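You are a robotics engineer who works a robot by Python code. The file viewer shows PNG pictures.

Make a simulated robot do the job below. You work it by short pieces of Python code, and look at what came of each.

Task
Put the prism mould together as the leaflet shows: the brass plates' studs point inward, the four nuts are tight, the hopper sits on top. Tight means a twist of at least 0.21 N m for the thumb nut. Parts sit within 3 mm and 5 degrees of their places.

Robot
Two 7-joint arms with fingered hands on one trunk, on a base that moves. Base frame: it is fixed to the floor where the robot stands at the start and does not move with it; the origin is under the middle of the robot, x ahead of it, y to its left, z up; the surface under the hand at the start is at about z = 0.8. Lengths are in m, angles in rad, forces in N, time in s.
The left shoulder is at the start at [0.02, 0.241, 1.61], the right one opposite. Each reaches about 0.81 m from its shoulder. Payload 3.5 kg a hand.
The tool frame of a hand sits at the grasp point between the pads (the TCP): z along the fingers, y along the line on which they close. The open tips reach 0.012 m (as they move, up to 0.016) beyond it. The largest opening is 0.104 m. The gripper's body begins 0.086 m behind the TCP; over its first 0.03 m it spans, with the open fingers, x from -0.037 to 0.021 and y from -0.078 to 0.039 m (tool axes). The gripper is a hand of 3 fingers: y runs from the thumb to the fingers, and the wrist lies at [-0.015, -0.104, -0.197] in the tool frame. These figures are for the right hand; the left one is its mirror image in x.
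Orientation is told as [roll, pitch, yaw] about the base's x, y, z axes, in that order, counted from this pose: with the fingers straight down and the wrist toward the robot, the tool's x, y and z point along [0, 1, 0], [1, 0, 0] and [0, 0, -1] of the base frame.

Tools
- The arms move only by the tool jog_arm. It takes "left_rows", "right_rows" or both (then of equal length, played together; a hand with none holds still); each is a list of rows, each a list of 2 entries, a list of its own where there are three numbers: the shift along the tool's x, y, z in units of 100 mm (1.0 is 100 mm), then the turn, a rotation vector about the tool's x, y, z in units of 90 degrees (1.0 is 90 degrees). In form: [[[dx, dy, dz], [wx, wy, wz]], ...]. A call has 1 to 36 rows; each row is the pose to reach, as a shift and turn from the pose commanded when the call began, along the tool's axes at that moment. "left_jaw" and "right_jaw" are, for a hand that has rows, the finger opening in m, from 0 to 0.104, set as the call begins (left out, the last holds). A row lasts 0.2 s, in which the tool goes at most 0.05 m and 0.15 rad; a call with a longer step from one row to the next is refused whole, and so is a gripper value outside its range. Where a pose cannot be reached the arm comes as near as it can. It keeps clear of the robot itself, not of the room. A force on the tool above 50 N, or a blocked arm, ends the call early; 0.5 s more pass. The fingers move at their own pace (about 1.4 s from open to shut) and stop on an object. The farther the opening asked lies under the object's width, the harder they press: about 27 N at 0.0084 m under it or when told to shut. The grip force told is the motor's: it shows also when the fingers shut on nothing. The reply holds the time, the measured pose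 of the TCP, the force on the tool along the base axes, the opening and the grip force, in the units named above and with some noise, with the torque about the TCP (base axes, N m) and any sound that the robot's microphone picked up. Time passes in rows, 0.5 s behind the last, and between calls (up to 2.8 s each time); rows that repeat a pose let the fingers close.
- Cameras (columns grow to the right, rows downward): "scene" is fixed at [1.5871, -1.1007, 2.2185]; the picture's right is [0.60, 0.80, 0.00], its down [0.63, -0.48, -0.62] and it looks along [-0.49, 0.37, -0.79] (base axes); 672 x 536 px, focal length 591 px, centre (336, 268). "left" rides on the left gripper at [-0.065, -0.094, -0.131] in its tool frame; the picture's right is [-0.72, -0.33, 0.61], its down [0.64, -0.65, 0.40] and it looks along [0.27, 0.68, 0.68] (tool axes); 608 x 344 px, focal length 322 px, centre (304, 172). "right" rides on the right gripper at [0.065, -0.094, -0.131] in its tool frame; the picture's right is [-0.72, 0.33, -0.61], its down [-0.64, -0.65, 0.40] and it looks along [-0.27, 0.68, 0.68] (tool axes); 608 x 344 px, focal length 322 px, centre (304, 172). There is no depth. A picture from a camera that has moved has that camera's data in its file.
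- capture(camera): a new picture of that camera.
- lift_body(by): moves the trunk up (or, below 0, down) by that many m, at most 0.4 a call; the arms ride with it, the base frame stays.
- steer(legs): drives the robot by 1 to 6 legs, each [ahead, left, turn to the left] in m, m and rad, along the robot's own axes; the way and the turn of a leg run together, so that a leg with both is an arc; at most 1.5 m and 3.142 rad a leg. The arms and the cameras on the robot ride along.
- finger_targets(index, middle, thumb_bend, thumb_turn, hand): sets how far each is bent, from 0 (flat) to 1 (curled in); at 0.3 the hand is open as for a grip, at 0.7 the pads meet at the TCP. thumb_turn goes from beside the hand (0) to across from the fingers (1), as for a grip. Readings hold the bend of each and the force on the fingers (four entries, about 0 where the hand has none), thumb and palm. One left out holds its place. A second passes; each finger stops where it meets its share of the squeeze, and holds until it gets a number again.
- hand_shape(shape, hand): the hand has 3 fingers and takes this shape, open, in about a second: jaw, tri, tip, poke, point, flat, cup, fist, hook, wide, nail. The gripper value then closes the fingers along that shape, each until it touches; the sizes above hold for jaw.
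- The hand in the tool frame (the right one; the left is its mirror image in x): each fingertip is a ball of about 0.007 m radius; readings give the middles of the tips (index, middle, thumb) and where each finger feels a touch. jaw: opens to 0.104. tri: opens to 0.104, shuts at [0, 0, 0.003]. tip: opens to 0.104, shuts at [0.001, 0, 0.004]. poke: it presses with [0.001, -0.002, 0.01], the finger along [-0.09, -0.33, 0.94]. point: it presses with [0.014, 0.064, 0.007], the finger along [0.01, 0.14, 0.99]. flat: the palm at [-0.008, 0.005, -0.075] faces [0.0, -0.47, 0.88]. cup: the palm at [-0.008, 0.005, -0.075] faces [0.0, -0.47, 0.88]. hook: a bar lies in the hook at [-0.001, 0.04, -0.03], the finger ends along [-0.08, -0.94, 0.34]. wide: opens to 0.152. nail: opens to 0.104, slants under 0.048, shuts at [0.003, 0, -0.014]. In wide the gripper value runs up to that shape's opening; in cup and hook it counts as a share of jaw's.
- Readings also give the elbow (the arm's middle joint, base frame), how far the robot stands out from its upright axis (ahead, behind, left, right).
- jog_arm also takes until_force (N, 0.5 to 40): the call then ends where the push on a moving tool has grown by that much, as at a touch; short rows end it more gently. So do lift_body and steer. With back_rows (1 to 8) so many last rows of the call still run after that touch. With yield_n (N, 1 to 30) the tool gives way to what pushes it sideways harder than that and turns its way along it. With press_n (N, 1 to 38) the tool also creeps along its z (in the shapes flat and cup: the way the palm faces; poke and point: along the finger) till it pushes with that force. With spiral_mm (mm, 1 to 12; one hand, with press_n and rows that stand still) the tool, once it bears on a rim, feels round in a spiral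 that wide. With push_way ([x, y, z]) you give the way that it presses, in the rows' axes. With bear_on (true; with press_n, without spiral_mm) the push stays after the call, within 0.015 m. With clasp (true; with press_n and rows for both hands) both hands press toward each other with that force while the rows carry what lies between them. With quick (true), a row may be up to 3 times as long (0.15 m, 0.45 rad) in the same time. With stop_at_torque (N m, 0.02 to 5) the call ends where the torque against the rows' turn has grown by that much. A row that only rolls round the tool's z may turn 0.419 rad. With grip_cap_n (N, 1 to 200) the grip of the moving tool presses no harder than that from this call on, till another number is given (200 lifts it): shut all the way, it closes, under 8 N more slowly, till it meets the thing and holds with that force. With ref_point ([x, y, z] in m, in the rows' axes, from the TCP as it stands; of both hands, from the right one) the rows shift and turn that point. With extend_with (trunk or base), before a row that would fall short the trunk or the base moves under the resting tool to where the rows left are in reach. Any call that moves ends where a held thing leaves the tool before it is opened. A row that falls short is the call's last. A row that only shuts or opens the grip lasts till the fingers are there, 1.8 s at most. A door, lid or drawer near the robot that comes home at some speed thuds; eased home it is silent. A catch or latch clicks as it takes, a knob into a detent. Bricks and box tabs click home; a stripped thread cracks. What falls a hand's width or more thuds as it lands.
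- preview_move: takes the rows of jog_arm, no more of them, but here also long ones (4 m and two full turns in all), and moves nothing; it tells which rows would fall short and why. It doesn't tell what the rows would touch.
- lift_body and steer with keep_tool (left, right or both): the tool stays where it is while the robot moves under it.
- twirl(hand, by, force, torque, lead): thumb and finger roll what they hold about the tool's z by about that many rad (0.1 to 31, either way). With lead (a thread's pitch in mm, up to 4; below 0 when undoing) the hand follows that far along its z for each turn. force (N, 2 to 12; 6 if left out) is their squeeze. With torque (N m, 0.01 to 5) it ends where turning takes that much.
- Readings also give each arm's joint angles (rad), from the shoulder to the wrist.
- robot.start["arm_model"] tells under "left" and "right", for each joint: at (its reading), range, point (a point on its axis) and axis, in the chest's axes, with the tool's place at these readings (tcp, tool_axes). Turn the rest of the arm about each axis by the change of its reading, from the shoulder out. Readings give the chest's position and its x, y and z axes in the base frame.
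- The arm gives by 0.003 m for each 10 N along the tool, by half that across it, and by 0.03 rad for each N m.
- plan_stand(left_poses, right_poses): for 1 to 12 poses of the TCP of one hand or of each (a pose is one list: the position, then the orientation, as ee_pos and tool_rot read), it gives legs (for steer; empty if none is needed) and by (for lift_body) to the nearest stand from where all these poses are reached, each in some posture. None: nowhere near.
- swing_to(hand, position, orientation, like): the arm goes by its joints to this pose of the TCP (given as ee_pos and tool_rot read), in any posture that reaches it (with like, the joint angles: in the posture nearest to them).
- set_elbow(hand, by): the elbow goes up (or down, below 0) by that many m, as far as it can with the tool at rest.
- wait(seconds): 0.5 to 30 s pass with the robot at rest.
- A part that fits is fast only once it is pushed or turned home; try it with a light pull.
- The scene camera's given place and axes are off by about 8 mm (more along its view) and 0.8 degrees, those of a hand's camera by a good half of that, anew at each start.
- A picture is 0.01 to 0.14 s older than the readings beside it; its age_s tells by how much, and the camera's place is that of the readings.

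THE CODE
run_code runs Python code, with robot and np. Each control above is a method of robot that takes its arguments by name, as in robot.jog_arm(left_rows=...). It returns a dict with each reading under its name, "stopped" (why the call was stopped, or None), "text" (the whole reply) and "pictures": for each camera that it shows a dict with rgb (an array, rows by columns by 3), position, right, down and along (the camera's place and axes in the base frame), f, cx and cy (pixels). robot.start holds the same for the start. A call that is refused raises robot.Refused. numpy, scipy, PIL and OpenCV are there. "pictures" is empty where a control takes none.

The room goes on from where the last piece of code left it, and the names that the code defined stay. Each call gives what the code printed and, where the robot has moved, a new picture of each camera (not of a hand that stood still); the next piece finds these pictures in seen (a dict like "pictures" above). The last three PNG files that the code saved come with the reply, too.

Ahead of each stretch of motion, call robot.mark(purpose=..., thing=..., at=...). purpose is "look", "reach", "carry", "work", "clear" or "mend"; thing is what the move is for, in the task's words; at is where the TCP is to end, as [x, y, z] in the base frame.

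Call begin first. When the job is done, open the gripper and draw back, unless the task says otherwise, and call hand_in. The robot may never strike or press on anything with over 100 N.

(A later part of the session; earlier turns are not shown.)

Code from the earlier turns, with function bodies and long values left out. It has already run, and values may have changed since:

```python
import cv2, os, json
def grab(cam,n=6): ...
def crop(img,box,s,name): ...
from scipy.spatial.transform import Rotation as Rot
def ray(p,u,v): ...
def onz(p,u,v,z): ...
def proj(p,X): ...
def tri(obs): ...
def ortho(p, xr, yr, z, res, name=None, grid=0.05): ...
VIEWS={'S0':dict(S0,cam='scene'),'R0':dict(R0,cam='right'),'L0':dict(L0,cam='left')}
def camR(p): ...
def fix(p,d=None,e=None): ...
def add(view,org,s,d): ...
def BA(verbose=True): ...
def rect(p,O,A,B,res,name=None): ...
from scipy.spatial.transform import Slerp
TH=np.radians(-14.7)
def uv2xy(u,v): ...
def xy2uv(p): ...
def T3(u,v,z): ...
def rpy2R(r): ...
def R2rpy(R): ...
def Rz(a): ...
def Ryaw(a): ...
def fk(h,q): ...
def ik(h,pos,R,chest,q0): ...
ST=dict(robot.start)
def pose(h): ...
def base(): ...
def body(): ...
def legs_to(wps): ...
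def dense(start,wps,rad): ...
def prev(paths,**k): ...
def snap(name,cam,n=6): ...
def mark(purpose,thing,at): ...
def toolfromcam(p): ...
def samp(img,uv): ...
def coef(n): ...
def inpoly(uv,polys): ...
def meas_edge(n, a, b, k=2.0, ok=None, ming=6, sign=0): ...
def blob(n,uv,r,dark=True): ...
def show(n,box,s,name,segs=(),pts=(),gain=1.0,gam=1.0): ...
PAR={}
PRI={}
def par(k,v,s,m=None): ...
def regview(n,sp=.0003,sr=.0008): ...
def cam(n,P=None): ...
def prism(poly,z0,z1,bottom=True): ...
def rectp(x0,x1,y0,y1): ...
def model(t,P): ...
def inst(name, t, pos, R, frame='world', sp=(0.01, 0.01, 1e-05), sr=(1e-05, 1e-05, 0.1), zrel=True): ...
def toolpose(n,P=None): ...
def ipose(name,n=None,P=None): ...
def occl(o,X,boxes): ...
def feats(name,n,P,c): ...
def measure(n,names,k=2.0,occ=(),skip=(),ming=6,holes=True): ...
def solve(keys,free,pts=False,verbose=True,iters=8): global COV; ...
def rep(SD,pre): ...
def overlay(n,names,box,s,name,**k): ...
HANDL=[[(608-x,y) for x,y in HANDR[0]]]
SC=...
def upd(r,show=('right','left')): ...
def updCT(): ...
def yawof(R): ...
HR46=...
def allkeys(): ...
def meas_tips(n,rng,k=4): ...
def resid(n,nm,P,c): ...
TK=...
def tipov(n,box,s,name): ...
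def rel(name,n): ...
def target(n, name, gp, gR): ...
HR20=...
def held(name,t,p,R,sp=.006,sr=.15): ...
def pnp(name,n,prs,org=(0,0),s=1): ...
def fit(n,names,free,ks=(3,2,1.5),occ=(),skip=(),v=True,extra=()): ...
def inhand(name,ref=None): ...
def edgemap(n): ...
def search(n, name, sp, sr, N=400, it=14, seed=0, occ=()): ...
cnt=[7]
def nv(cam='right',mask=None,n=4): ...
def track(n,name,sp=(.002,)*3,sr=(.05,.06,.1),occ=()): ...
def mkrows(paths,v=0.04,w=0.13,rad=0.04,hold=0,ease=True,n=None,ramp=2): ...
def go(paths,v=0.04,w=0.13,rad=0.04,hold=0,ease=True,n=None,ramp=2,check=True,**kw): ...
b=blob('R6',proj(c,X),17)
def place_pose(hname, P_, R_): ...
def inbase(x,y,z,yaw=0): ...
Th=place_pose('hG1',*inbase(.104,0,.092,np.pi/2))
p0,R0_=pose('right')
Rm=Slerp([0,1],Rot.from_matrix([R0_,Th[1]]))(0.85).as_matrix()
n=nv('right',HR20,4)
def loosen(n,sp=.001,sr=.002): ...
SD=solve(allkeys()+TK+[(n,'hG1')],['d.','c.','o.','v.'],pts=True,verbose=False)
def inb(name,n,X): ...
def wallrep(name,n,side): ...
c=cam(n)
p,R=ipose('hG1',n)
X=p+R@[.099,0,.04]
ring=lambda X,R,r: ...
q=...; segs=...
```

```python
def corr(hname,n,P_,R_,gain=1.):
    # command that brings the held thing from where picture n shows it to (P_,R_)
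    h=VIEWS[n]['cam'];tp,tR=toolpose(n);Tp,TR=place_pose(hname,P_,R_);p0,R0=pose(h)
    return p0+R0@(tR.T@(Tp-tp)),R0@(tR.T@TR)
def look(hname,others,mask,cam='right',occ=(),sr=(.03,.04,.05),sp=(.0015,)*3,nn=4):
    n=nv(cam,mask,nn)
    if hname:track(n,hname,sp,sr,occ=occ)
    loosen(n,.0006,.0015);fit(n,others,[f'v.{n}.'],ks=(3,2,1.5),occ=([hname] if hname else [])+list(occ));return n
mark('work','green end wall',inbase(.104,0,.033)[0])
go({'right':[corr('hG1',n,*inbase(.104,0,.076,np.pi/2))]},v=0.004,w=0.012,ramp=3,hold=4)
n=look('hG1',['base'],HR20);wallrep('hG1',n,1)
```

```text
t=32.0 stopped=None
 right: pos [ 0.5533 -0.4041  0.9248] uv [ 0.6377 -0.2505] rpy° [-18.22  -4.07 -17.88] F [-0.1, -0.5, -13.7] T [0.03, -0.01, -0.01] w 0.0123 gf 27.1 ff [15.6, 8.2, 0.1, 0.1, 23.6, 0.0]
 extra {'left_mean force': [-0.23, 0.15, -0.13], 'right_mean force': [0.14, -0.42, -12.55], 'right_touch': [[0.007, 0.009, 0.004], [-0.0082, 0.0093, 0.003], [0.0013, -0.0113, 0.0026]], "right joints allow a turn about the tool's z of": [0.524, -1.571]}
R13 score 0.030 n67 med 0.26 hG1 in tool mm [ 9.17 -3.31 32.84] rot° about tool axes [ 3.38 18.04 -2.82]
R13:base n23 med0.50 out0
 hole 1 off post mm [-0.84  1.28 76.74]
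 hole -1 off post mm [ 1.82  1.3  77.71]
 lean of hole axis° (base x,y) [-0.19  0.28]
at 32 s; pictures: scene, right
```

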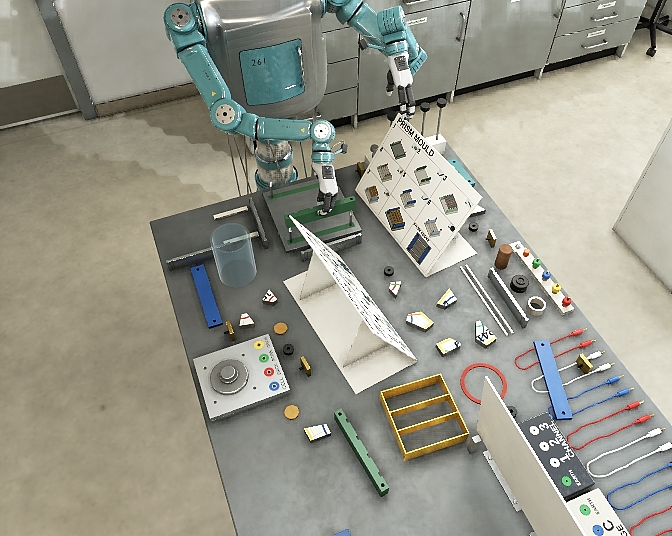

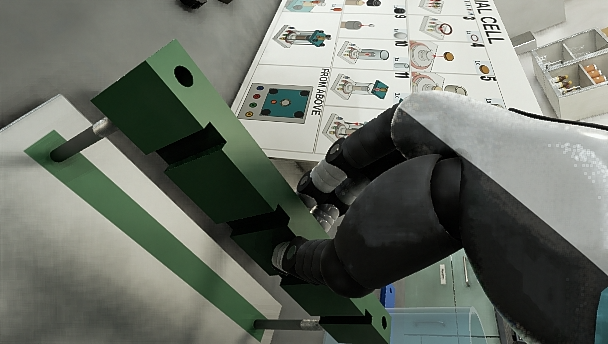

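```python
go({'right':[corr('hG1',n,*inbase(.104,0,.072,np.pi/2))]},v=0.003,w=0.008,ramp=2,hold=3)
n=look('hG1',['base'],HR20);wallrep('hG1',n,1)
```

```text
t=33.5 stopped=None
 right: pos [ 0.5531 -0.4049  0.9211] uv [ 0.6377 -0.2513] rpy° [-18.22  -3.9  -18.33] F [0.4, -1.0, -12.5] T [0.01, -0.02, 0.0] w 0.0123 gf 27.5 ff [15.5, 8.0, 0.0, 0.0, 23.6, 0.0]
 extra {'left_mean force': [-0.04, 0.11, 0.34], 'right_mean force': [-0.15, 0.16, -12.81], 'right_touch': [[0.0067, 0.0078, 0.003], [-0.0089, 0.0096, 0.0031], [0.0009, -0.0109, 0.0033]], "right joints allow a turn about the tool's z of": [0.524, -1.571]}
R14 score 0.029 n67 med 0.28 hG1 in tool mm [ 9.45 -3.24 32.9 ] rot° about tool axes [ 3.27 18.32 -2.38]
R14:base n23 med0.43 out0
 hole 1 off post mm [-0.51 -0.31 72.39]
 hole -1 off post mm [-0.82 -0.31 72.07]
 lean of hole axis° (base x,y) [-0.39 -0.09]
at 34 s; pictures: scene, right
```

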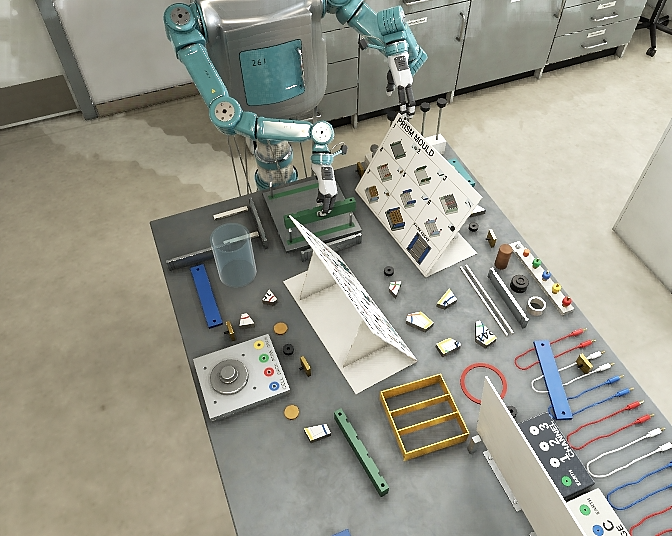

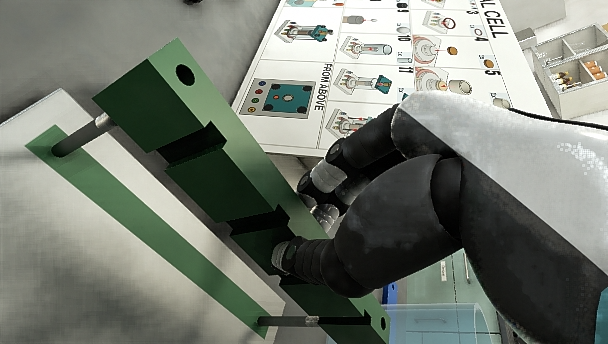

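```python
go({'right':[corr('hG1',n,*inbase(.104,0,.071,np.pi/2)),corr('hG1',n,*inbase(.104,0,-.004,np.pi/2))]},v=0.004,w=0.01,ramp=3,until_force=8)
n=look('hG1',['base'],HR20);wallrep('hG1',n,1)
```

```text
t=34.9 stopped=stopped in row 4 (right hand): the force on the tool changed by as much as was asked; the commanded pose now lies on the row's line, as far along as the tool got
 right: pos [ 0.5527 -0.4032  0.9191] uv [ 0.6369 -0.2498] rpy° [-17.99  -3.44 -18.28] F [-0.3, 1.0, -10.0] T [0.04, 0.01, 0.02] w 0.0121 gf 27.1 ff [16.5, 7.5, 0.0, 0.0, 24.4, 0.0]
 extra {'right_touch': [[0.0075, 0.0091, 0.0044], [-0.0098, 0.0086, 0.0027], [0.0021, -0.0109, 0.0034]], "right joints allow a turn about the tool's z of": [0.524, -1.571], 'stopped in row 4 (right hand)': "the force on the tool changed by as much as was asked; the commanded pose now lies on the row's line, as far along as the tool got"}
R15 score 0.029 n64 med 0.25 hG1 in tool mm [ 9.35 -2.92 32.87] rot° about tool axes [ 2.91 18.01 -1.19]
R15:base n22 med0.35 out0
 hole 1 off post mm [ 1.57  0.93 70.61]
 hole -1 off post mm [-2.54  0.97 70.46]
 lean of hole axis° (base x,y) [-0.27 -0.04]
at 35 s; pictures: scene
```

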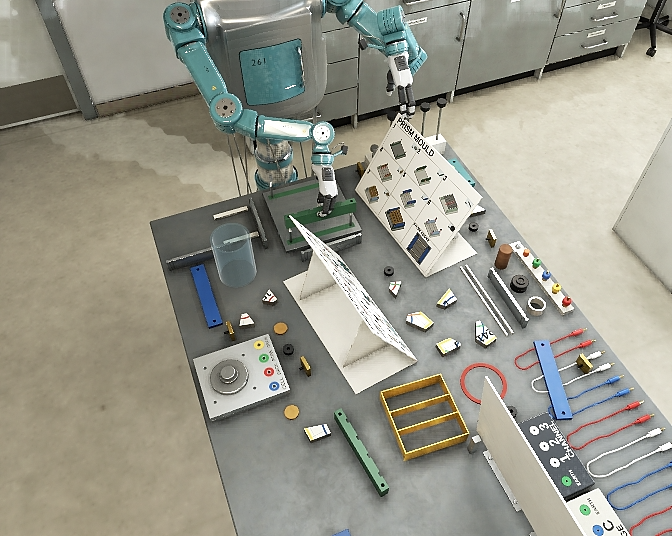

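```python
def nudge(h,d,rot=(0,0,0),**k):
    # shift in mm and turn in degrees along the mould's axes
    bR=ipose('base')[1];p0,R0=pose(h);k.setdefault('v',.0008);k.setdefault('w',.008);k.setdefault('ramp',1);k.setdefault('check',False)
    return go({h:[(p0+bR@np.array(d)/1000,Rot.from_rotvec(bR@np.radians(rot)).as_matrix()@R0)]},**k)
nudge('right',(2.0,-1.0,-0.5))
n=look('hG1',['base'],HR20);wallrep('hG1',n,1)
```

```text
t=35.8 stopped=None
 right: pos [ 0.5548 -0.4048  0.9187] uv [ 0.6394 -0.2508] rpy° [-18.11  -3.32 -18.39] F [0.1, 1.1, -9.3] T [-0.03, -0.01, -0.03] w 0.0121 gf 27.1 ff [16.5, 7.5, 0.0, 0.1, 24.8, 0.1]
 extra {'right_touch': [[0.0063, 0.0094, 0.003], [-0.0101, 0.0086, 0.0031], [0.0018, -0.0102, 0.0029]], "right joints allow a turn about the tool's z of": [0.524, -1.571]}
R16 score 0.029 n65 med 0.29 hG1 in tool mm [ 9.36 -3.23 32.75] rot° about tool axes [ 3.39 18.01 -1.08]
R16:base n23 med0.50 out0
 hole 1 off post mm [ 3.44 -0.09 70.22]
 hole -1 off post mm [-1.33 -0.03 70.2 ]
 lean of hole axis° (base x,y) [ 0.23 -0.01]
at 36 s; pictures: scene
```

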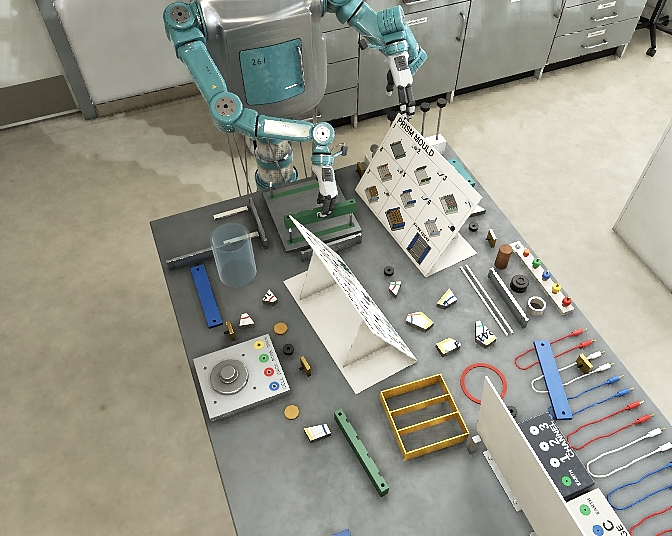

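```python
nudge('right',(0.8,0,-0.5),(0,0,1.6))
n=look('hG1',['base'],HR20);wallrep('hG1',n,1)
```

```text
t=37.1 stopped=None
 right: pos [ 0.5564 -0.4064  0.9159] uv [ 0.6413 -0.2519] rpy° [-18.11  -3.5  -16.9 ] F [0.0, -0.4, -12.0] T [-0.02, 0.05, -0.01] w 0.012 gf 27.1 ff [16.8, 6.9, 0.1, 0.0, 24.3, 0.1]
 extra {'right_touch': [[0.0069, 0.0084, 0.0037], [-0.01, 0.0094, 0.0036], [0.0016, -0.0112, 0.0032]], "right joints allow a turn about the tool's z of": [0.524, -1.571]}
R17 score 0.030 n65 med 0.31 hG1 in tool mm [10.54 -3.36 32.81] rot° about tool axes [ 3.54 19.8  -0.03]
R17:base n21 med0.50 out1
 hole 1 off post mm [ 3.88  0.4  70.56]
 hole -1 off post mm [ 0.64  0.52 64.24]
 lean of hole axis° (base x,y) [ 0.02 -1.83]
at 37 s; pictures: scene
```

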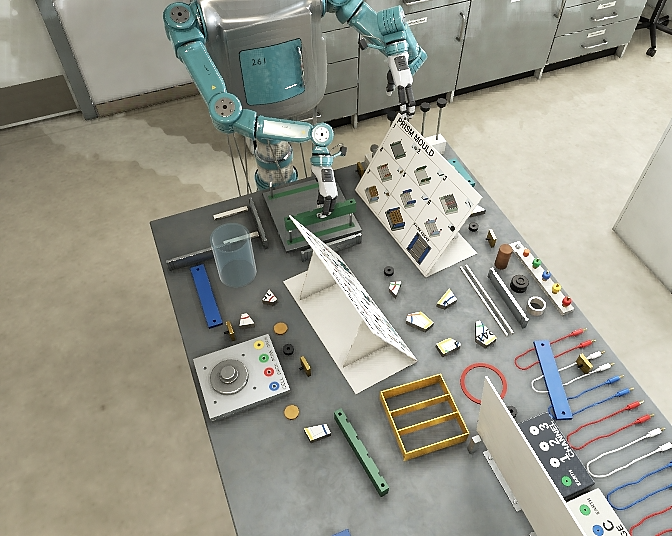

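```python
nudge('right',(-2.4,0,-1.2),(-1.0,0,0))
n=look('hG1',['base'],HR20);wallrep('hG1',n,1)
```

```text
t=38.2 stopped=None
 right: pos [ 0.5546 -0.4068  0.9156] uv [ 0.6397 -0.2528] rpy° [-19.25  -3.5  -16.79] F [1.0, -0.3, -12.3] T [0.02, -0.03, 0.01] w 0.012 gf 26.8 ff [16.5, 7.3, 0.0, 0.1, 23.9, 0.1]
 extra {'right_touch': [[0.0069, 0.009, 0.0038], [-0.0099, 0.0092, 0.0029], [0.0015, -0.0109, 0.003]], "right joints allow a turn about the tool's z of": [0.524, -1.571]}
R18 score 0.029 n65 med 0.31 hG1 in tool mm [11.59 -3.12 32.68] rot° about tool axes [ 3.   21.5  -0.07]
R18:base n22 med0.52 out1
 hole 1 off post mm [ 2.4   0.17 70.37]
 hole -1 off post mm [-0.3   0.35 62.34]
 lean of hole axis° (base x,y) [-0.55 -2.32]
at 38 s; pictures: scene
```

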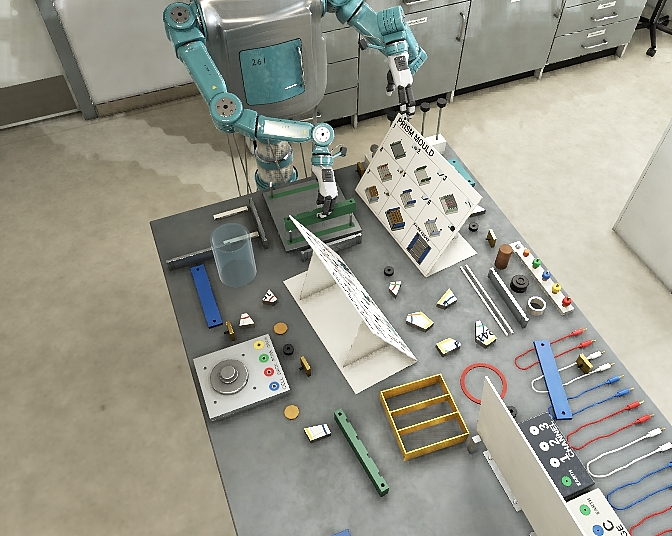

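```python
nudge('right',(-1.6,0,0))
n=look('hG1',['base'],HR20);wallrep('hG1',n,1)
```

```text
t=39.2 stopped=None
 right: pos [ 0.5532 -0.4045  0.9154] uv [ 0.6377 -0.2509] rpy° [-19.25  -3.5  -16.79] F [0.8, 0.8, -12.5] T [-0.01, 0.0, 0.05] w 0.0119 gf 26.4 ff [15.4, 8.5, 0.1, 0.0, 23.9, 0.0]
 extra {'right_touch': [[0.0072, 0.0077, 0.0042], [-0.0092, 0.0088, 0.0033], [0.0013, -0.0104, 0.003]], "right joints allow a turn about the tool's z of": [0.524, -1.571]}
R19 score 0.030 n66 med 0.26 hG1 in tool mm [11.07 -3.13 32.86] rot° about tool axes [ 2.89 20.88 -1.35]
R19:base n23 med0.33 out0
 hole 1 off post mm [-2.44 -0.1  70.61]
 hole -1 off post mm [-0.47  0.   64.67]
 lean of hole axis° (base x,y) [-0.41 -1.72]
at 39 s; pictures: scene
```

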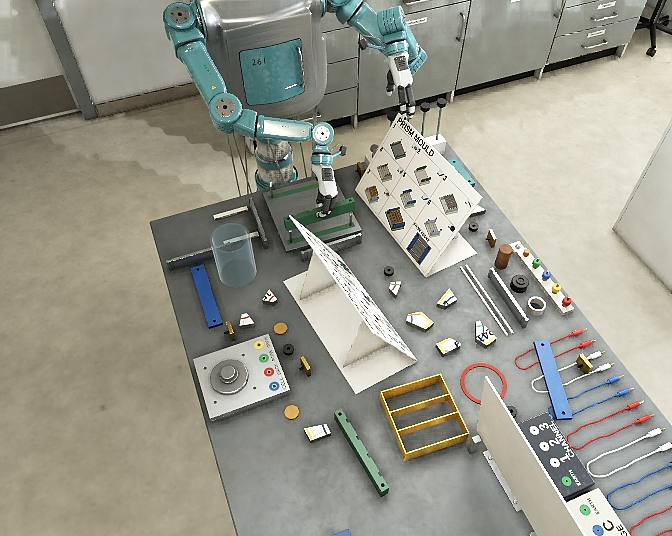

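```python
bR=ipose('base')[1];p0,R0_=pose('right')
go({'right':[(p0+bR@[.0008,0,-.0008],R0_),(p0+bR@[.0012,0,-.005],R0_)]},v=.0009,ramp=1,check=False)
n=look('hG1',['base'],HR20);wallrep('hG1',n,1)
```

```text
t=40.7 stopped=None
 right: pos [ 0.554  -0.4063  0.9103] uv [ 0.639  -0.2524] rpy° [-19.25  -3.5  -16.79] F [-0.3, 1.3, -11.0] T [-0.01, -0.03, 0.03] w 0.0119 gf 27.2 ff [15.9, 7.9, 0.0, 0.0, 24.0, 0.1]
 extra {'right_touch': [[0.0074, 0.0084, 0.0042], [-0.0095, 0.009, 0.0032], [0.0015, -0.011, 0.0032]], "right joints allow a turn about the tool's z of": [0.524, -1.571]}
R20 score 0.030 n65 med 0.25 hG1 in tool mm [10.65 -3.33 32.99] rot° about tool axes [ 3.37 20.07 -0.89]
R20:base n19 med0.51 out1
 hole 1 off post mm [ 0.27 -0.24 64.15]
 hole -1 off post mm [ 0.05 -0.22 61.14]
 lean of hole axis° (base x,y) [-0.06 -0.87]
at 41 s; pictures: scene, right
```

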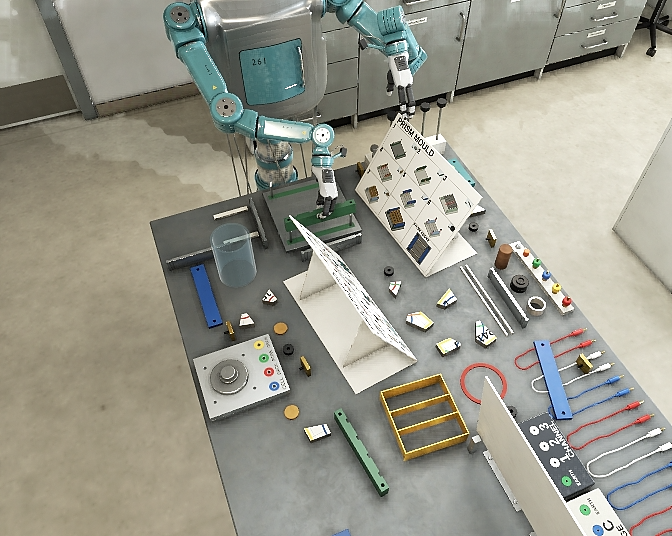

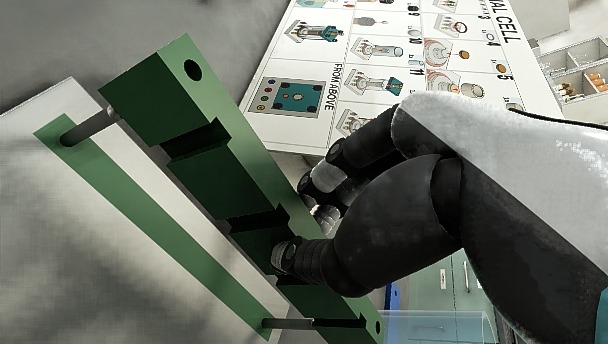

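```python
p0,R0_=pose('right')
go({'right':[(p0+[0,0,-.069],R0_)]},v=0.005,ramp=2,until_force=14)
n=look('hG1',['base'],HR20);wallrep('hG1',n,1)
```

```text
t=44.6 stopped=stopped in row 16 (right hand): the force on the tool changed by as much as was asked; the commanded pose now lies on the row's line, as far along as the tool got
 right: pos [ 0.5547 -0.4055  0.8495] uv [ 0.6394 -0.2515] rpy° [-19.25  -3.5  -16.9 ] F [-0.1, 0.6, -7.1] T [-0.02, 0.02, -0.03] w 0.0121 gf 27.2 ff [16.7, 8.4, 0.0, 0.0, 25.8, 0.0]
 extra {'right_touch': [[0.007, 0.0075, 0.0027], [-0.0102, 0.0088, 0.0026], [0.0008, -0.0121, 0.003]], "right joints allow a turn about the tool's z of": [0.349, -1.396], 'stopped in row 16 (right hand)': "the force on the tool changed by as much as was asked; the commanded pose now lies on the row's line, as far along as the tool got"}
R21 score 0.029 n58 med 0.27 hG1 in tool mm [ 9.87 -3.47 32.98] rot° about tool axes [ 3.23 19.19 -1.23]
R21:base n18 med0.42 out0
 hole 1 off post mm [-0.68 -0.14  0.69]
 hole -1 off post mm [-0.13 -0.14  0.23]
 lean of hole axis° (base x,y) [-0.04 -0.13]
at 45 s; pictures: scene, right
```

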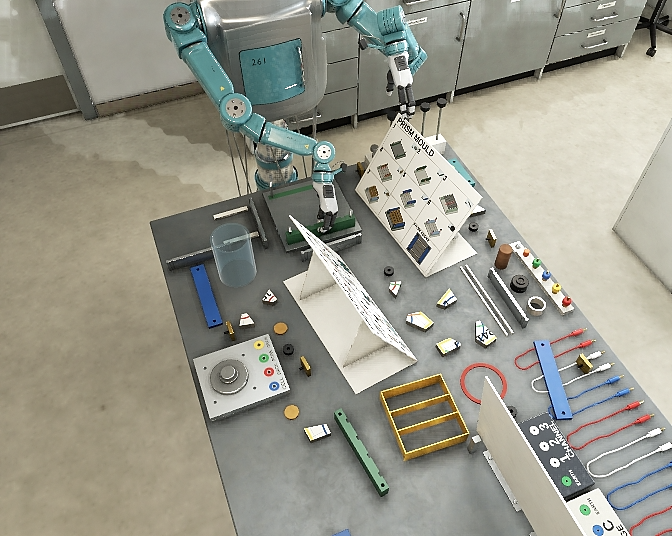

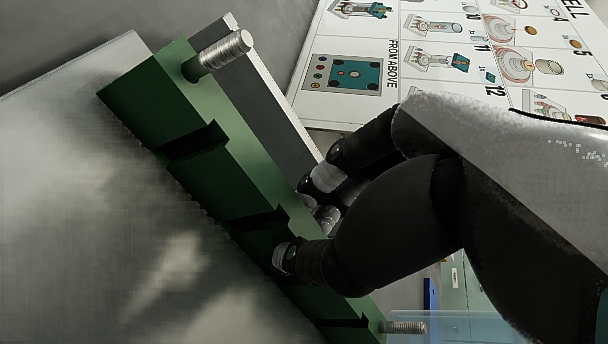

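```python
inst('W1','wall',[.104,0,PAR['d.Hb']+.0003],Rz(np.pi/2),frame='base',sp=(.0003,.0003,.0003),sr=(.002,.002,.003))
S=cam('S0')
h1,h2=[onz(S,*blob('S0',uv,2.6)[0],.84) for uv in[(339.5,414),(383,485.5)]];print(xy2uv(h1),xy2uv(h2),np.linalg.norm(h1-h2))
d=h2-h1;inst('G2','wall',[*((h1+h2)/2)[:2],0],Rz(np.arctan2(d[1],d[0])),sp=(.02,.02,1e-5))
# third board and second leaflet
print('leaflet2 top',[ (xy2uv(X),X[2]) for X in [tri([(S,140+598/4,150+262/4),(cam('R12'),485,87)])[0]]])
p0,R0_=pose('right');Tc=(T3(0.53,-0.47,1.02),Ryaw(TH))
mark('clear','green end wall',Tc[0])
upd(robot.jog_arm(right_rows=[[[0,0,0],[0,0,0]]],right_jaw=0.038),['right'])
go({'right':[(p0+[0,0,.06],R0_),(T3(0.58,-0.33,0.99),None),Tc]},v=0.04,w=0.08,rad=.04);body()
```

```text
[ 1.2307 -0.4288] [ 1.4267 -0.4031] 0.19770451750935306
leaflet2 top [(array([ 0.7751, -0.3371]), np.float64(1.0477128392289898))]
t=47.5 stopped=None
 right: pos [ 0.5524 -0.4054  0.8469] uv [ 0.6372 -0.252 ] rpy° [-19.14  -3.44 -16.84] F [-0.2, 0.8, -0.8] T [0.0, 0.02, 0.04] w 0.0379 gf 0.1 ff [0.0, 0.1, 0.1, 0.0, 0.0, 0.0]
 extra {'left_mean force': [-0.04, 0.0, -0.16], 'right_mean force': [0.33, 0.43, -1.65], "right joints allow a turn about the tool's z of": [0.349, -1.396]}
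t=50.2 stopped=None
 right: pos [ 0.3951 -0.59    1.0215] uv [ 0.5319 -0.4704] rpy° [ -0.29   0.   -14.38] F [0.1, -0.1, -0.1] T [0.02, 0.01, -0.01] w 0.0379 gf 0.0 ff [0.1, 0.1, 0.0, 0.0, 0.0, 0.1]
 extra {"right joints allow a turn about the tool's z of": [1.92, -3.84]}
base uv [ 0.083  -0.2379] hd -15.18 chest [ 0.1036 -0.2402] 1.2923 [[0.9638, -0.2576, -0.069], [0.2582, 0.9661, 0.0], [0.0666, -0.0178, 0.9976]] out [0.533, 0.24, 0.493, 0.55] trunk [-0.386, 0.368]
  right q [1.033, 1.007, -1.131, 2.208, 0.688, -1.393, 1.122] elbow [ 0.2778 -0.7204] 1.1934
  left q [0.822, 0.654, -0.239, 2.196, 0.745, -2.011, 0.593] elbow [0.313  0.1774] 1.1324
at 50 s; pictures: scene, right
```

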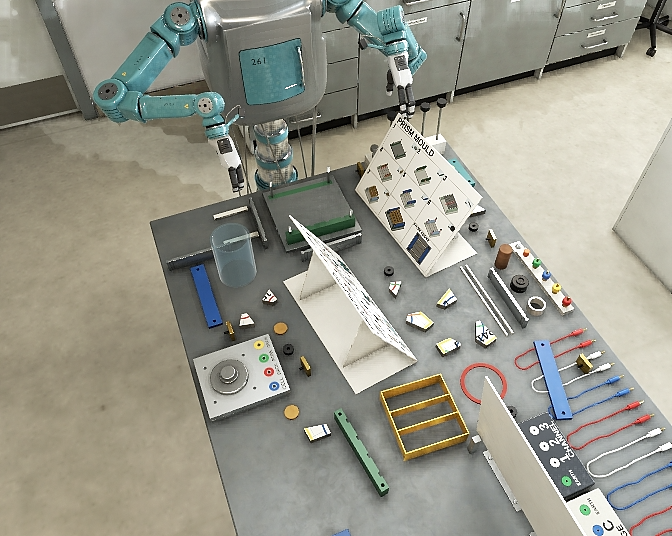

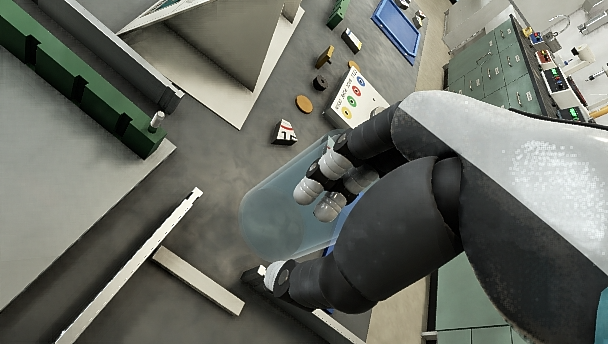

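```python
snap('S1','scene',3);regview('S1');n=nv('right',HR46,5)
def onv(p,a,b,v):
    o,d=ray(p,a,b);nn=np.array([*uv2xy(0,1),0]);X=o+d*(v-o@nn)/(d@nn);return xy2uv(X),X[2].round(3)
for px in[(275,123),(274,104),(268,44),(274,190),(276,160)]:print(px,onv(cam('S1'),*px,-.24))
print('foot',xy2uv(onz(cam('R2'),85,335,0)))
show('S1',(180,0,380,220),5,'a.png')
SC[n]=['base','W1','D1'];fit(n,SC[n],[f'v.{n}.'])
gp,gR=ipose('G2');mark('reach','second green end wall',gp+[0,0,.025])
L=legs_to([(0.05,-0.75,0),(0.373,-1.07,90),(1.13,-1.005,90)]);print(L)
r=upd(robot.steer(legs=L));body()
```

```text
(275, 123) (array([ 0.1557, -0.24  ]), np.float64(0.89))
(274, 104) (array([ 0.1696, -0.24  ]), np.float64(0.979))
(268, 44) (array([ 0.1731, -0.24  ]), np.float64(1.202))
(274, 190) (array([ 0.0173, -0.24  ]), np.float64(0.44))
(276, 160) (array([ 0.1106, -0.24  ]), np.float64(0.683))
foot [ 0.3973 -0.5966]
R22:base n8 med0.96 out1 | R22:W1 n38 med0.37 out1 | R22:D1 n12 med0.38 out0
[[-0.030832354440926954, -0.5122082591014788, 0.008436599956833657], [0.002356194490192118, -0.5050110190645595, 1.5707963267948966], [0.06500000000000035, -0.7569999999999998, 0.0]]
t=60.7 stopped=None
 right: pos [ 1.1583 -0.8354  1.0213] uv [ 1.3324 -0.5141] rpy° [-0.46  0.   77.41] F [0.2, -1.2, 0.2] T [-0.02, 0.01, -0.02] w 0.0379 gf 0.0 ff [0.0, 0.0, 0.0, 0.0, 0.1, 0.0]
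 left: pos [ 0.6692 -0.7181  1.1516] uv [ 0.8295 -0.5248] rpy° [ 0.17 -0.29 76.83] F [0.6, 0.2, 1.0] T [-0.02, -0.01, 0.01] w 0.1039 gf 0.1 ff [0.0, 0.0, 0.1, 0.0, 0.1, 0.0]
 extra {'cut short': 'leg 2'}
base uv [ 1.115  -0.9794] hd 77.06 chest [ 1.1156 -0.9503] 1.2924 [[0.2258, 0.9718, -0.0687], [-0.9741, 0.2262, -0.0006], [0.015, 0.0671, 0.9976]] out [0.533, 0.24, 0.494, 0.549] trunk [-0.386, 0.368]
  right q [1.033, 1.005, -1.133, 2.208, 0.686, -1.396, 1.124] elbow [ 1.5931 -0.7569] 1.1963
  left q [0.822, 0.654, -0.241, 2.196, 0.744, -2.011, 0.593] elbow [ 0.6892 -0.7562] 1.1316
at 61 s; pictures: scene, right, left, a.png
```

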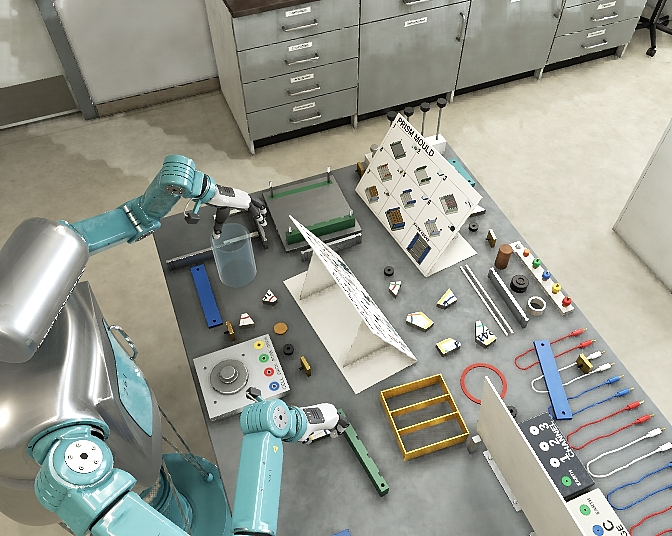

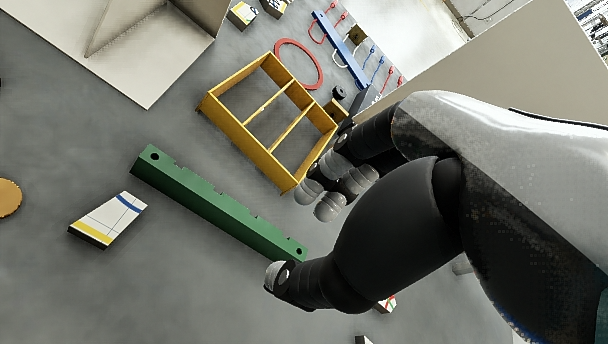

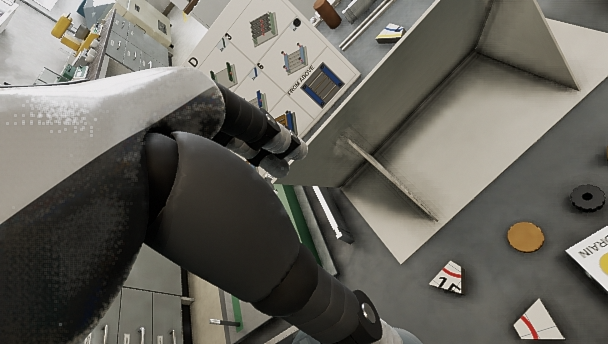

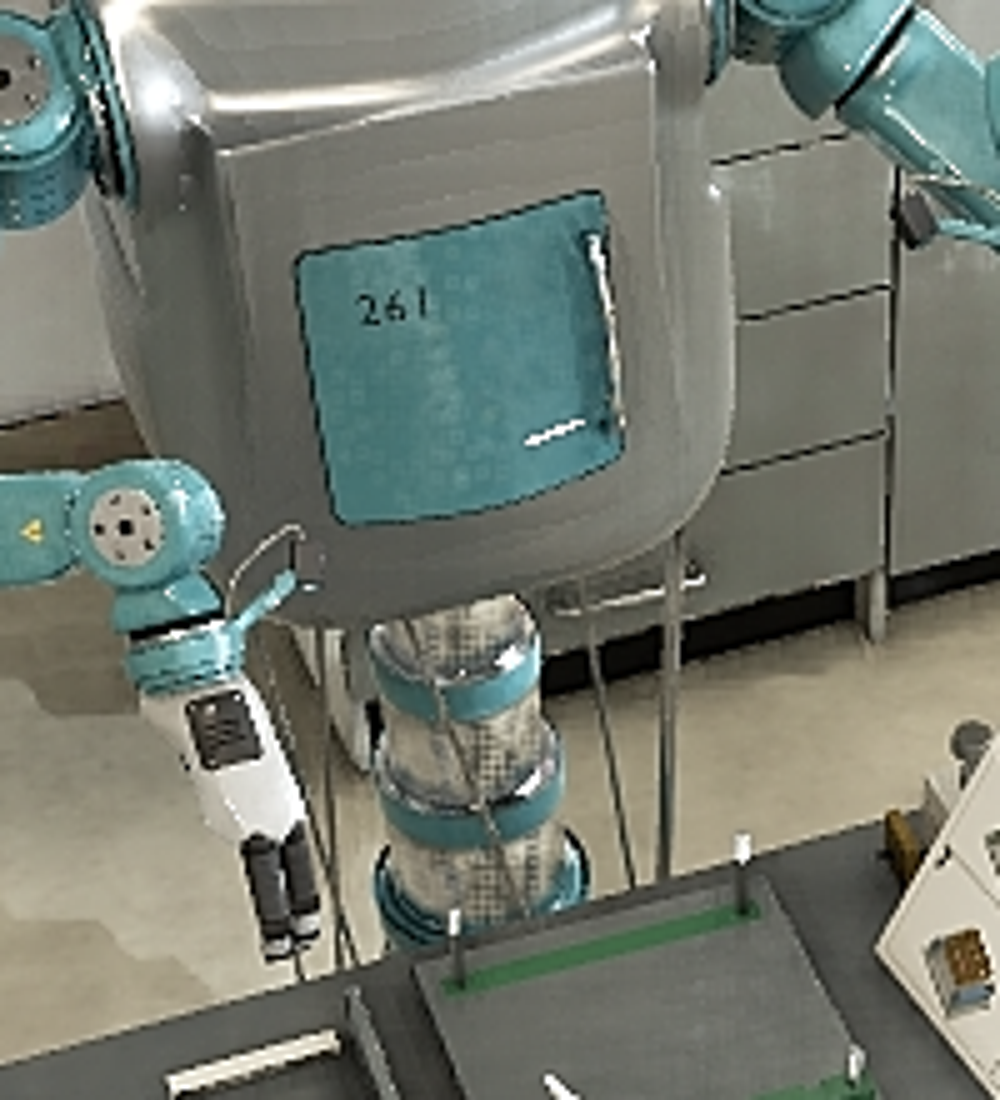

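```python
print([l for l in r['text'].split('\n') if 'cut' in l or 'leg' in l or 'sound' in l])
n=nv('right',HR46,8);nl=nv('left',HANDL,8);print(n,nl)
c=cam(n)
pnp('G2',n,[([-.099,0,.04],(154,156)),([.099,0,.04],(300,251))])
SC[n]=['G2'];fit(n,['G2'],['o.G2.'])
gp,gR=ipose('G2');print(xy2uv(gp),np.degrees(yawof(gR)))
overlay(n,['G2'],(110,130,330,280),5,'a.png',gam=.7);show(n,(180,0,440,210),5,'b.png',gam=.8);show(nl,(170,0,420,150),5,'c.png',gam=.8)
```

```text
['cut short: leg 2']
R23 L24
pnp 1.26
R23:G2 n28 med0.72 out2
[ 1.327  -0.4159] -7.188859690277619
at 61 s; pictures: a.png, b.png, c.png
```

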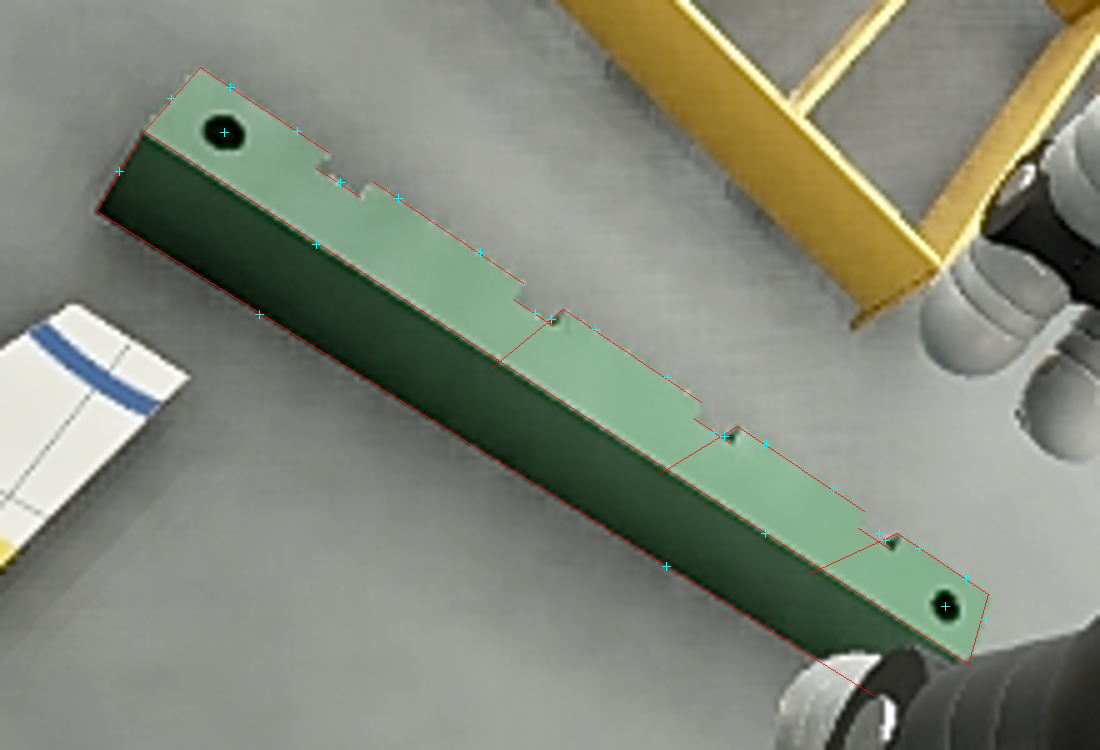

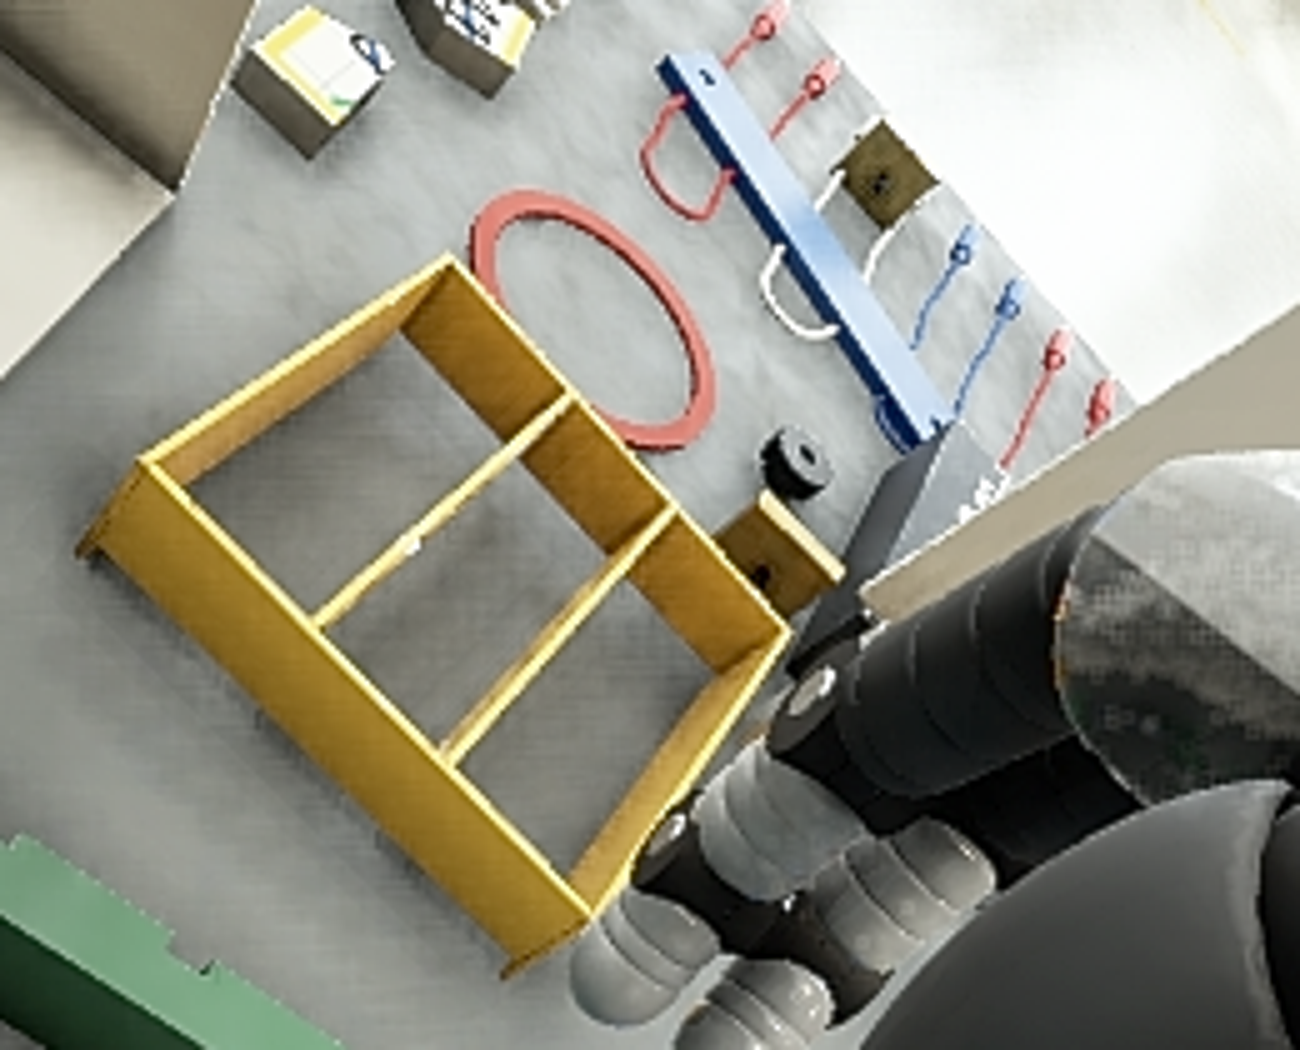

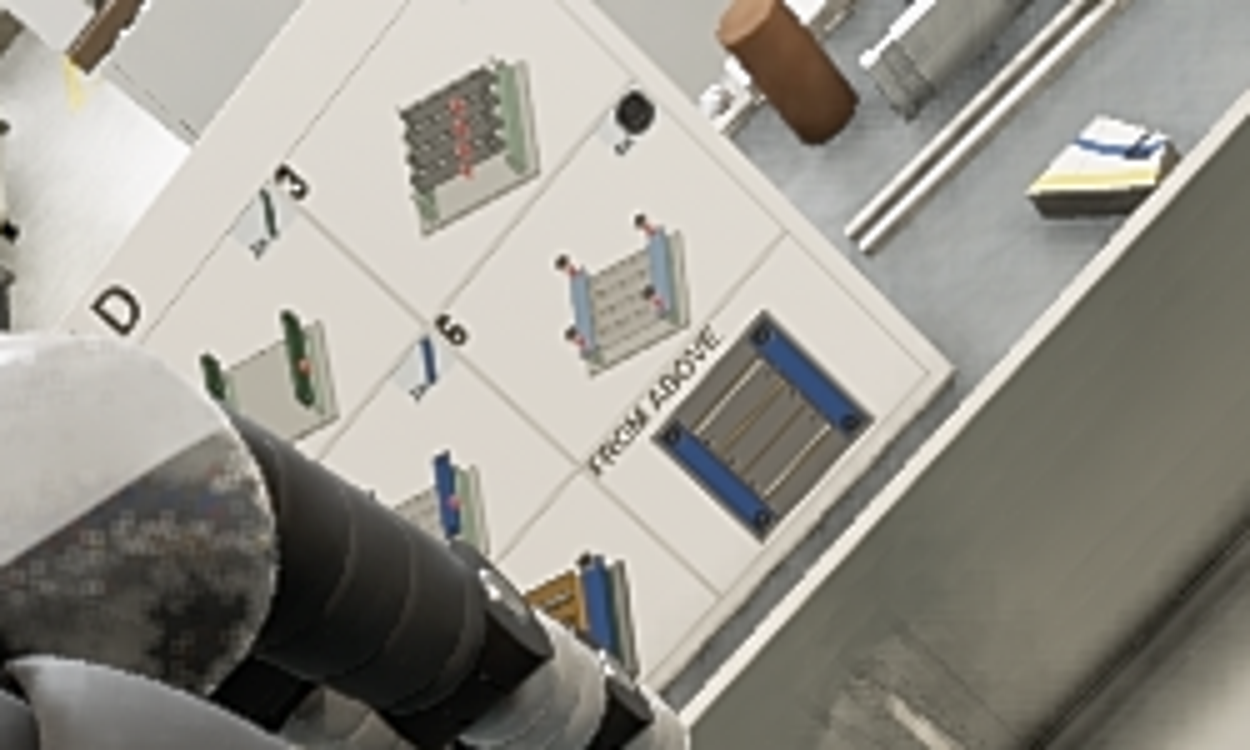

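```python
FLIP2=np.diag([-1,1,-1.])
T=target(n,'G2',[0.0022,0,0.066],FLIP2)
go({'right':[(T[0]+[0,0,.04],T[1]),T]},v=0.035,w=.08,hold=1,right_jaw=0.044)
n=nv('right',HR46,5);loosen(n);fit(n,['G2'],[f'v.{n}.'],ks=(4,3,2,1.5));SC[n]=['G2']
p,R=rel('G2',n);print(p,np.degrees(Rot.from_matrix(R@FLIP2).as_rotvec()))
```

```text
t=62.5 stopped=None
 right: pos [ 1.1808 -0.7402  0.8646] uv [ 1.33   -0.4163] rpy° [ 0.   -0.17 82.68] F [0.8, 0.7, -0.8] T [-0.02, 0.02, -0.01] w 0.0431 gf 0.1 ff [0.0, 0.0, 0.0, 0.1, 0.0, 0.0]
 extra {"right joints allow a turn about the tool's z of": [1.92, -0.524]}
R25:G2 n29 med0.34 out0
[0.0019 0.0002 0.065 ] [ 0.0952  0.0329 -0.053 ]
at 63 s; pictures: scene, right
```

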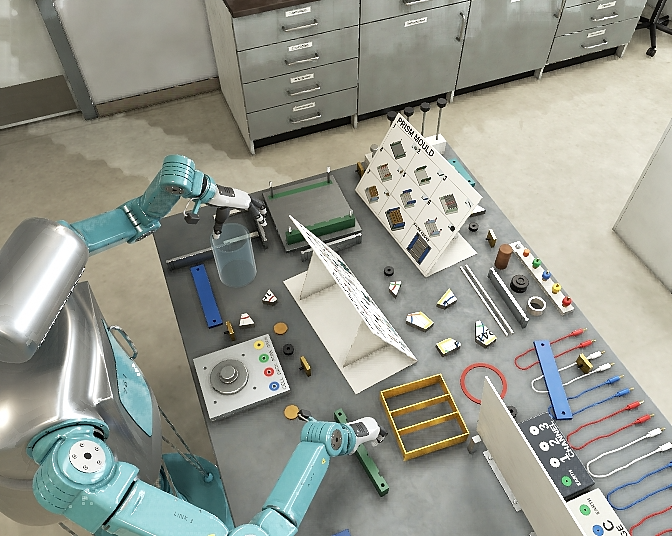

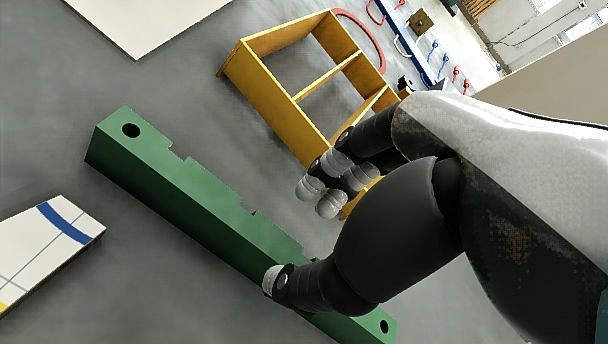

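```python
def still(h,k=1,**kw): return upd(robot.jog_arm(**{h+'_rows':[[[0,0,0],[0,0,0]]]*k},**kw),[h])
def liftrows(h,zs):
    p0,R0=pose(h);return [[(R0.T@np.array([0,0,z])/0.1).tolist(),[0,0,0]] for z in zs]
T=target(n,'G2',[0.0022,0,0.0245],FLIP2)
go({'right':[T]},v=0.015,hold=1)
still('right',1,right_jaw=0.0)
mark('carry','second green end wall',inbase(-.104,0,.03)[0])
r=upd(robot.jog_arm(right_rows=liftrows('right',[.001,.002,.003,.004,.005,.0065,.009,.014,.022,.030,.035,.036])),['right'])
n=nv('right',HR20,4);held('hG2','wall',[0.002,0,.027],FLIP2);track(n,'hG2',(.002,.002,.003),(.05,.15,.1));print(ST['right_fingertips'])
```

```text
t=63.9 stopped=None
 right: pos [ 1.1825 -0.7398  0.8239] uv [ 1.3315 -0.4155] rpy° [ 0.   -0.17 82.56] F [0.0, 0.1, 0.5] T [-0.02, 0.0, -0.01] w 0.0431 gf 0.1 ff [0.1, 0.1, 0.0, 0.1, 0.0, 0.0]
 extra {"right joints allow a turn about the tool's z of": [1.745, -0.349]}
t=65.6 stopped=None
 right: pos [ 1.183  -0.7397  0.8238] uv [ 1.332  -0.4153] rpy° [ 0.   -0.17 82.56] F [2.0, 0.8, -0.4] T [0.03, -0.01, -0.13] w 0.0157 gf 26.6 ff [17.4, 6.0, 0.0, 0.1, 22.3, 0.2]
 extra {'left_mean force': [-0.12, -0.01, 0.05], 'right_mean force': [0.17, 0.52, 0.08], 'right_touch': [[0.0078, 0.0093, 0.0036], [-0.0111, 0.0099, 0.0034], [0.001, -0.0097, 0.0032]], "right joints allow a turn about the tool's z of": [1.745, -0.349]}
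t=68.9 stopped=None
 right: pos [ 1.1815 -0.738   0.8598] uv [ 1.3301 -0.414 ] rpy° [ 0.06 -0.06 82.74] F [-0.8, 0.0, -13.1] T [0.01, -0.04, 0.01] w 0.012 gf 26.9 ff [17.4, 6.4, 0.0, 0.1, 23.5, 0.0]
 extra {'right_touch': [[0.0047, 0.0078, 0.0041], [-0.0109, 0.0079, 0.0038], [0.0013, -0.0109, 0.0038]], "right joints allow a turn about the tool's z of": [1.92, -0.524]}
R26 score 0.026 n30 med 0.23 hG2 in tool mm [ 1.37 -1.41 26.04] rot° about tool axes [ 1.52 -3.33  3.7 ]
[[0.0037, 0.0123, 0.0048], [-0.0111, 0.013, 0.0035], [0.0013, -0.0149, 0.0031]]
at 69 s; pictures: scene, right
```

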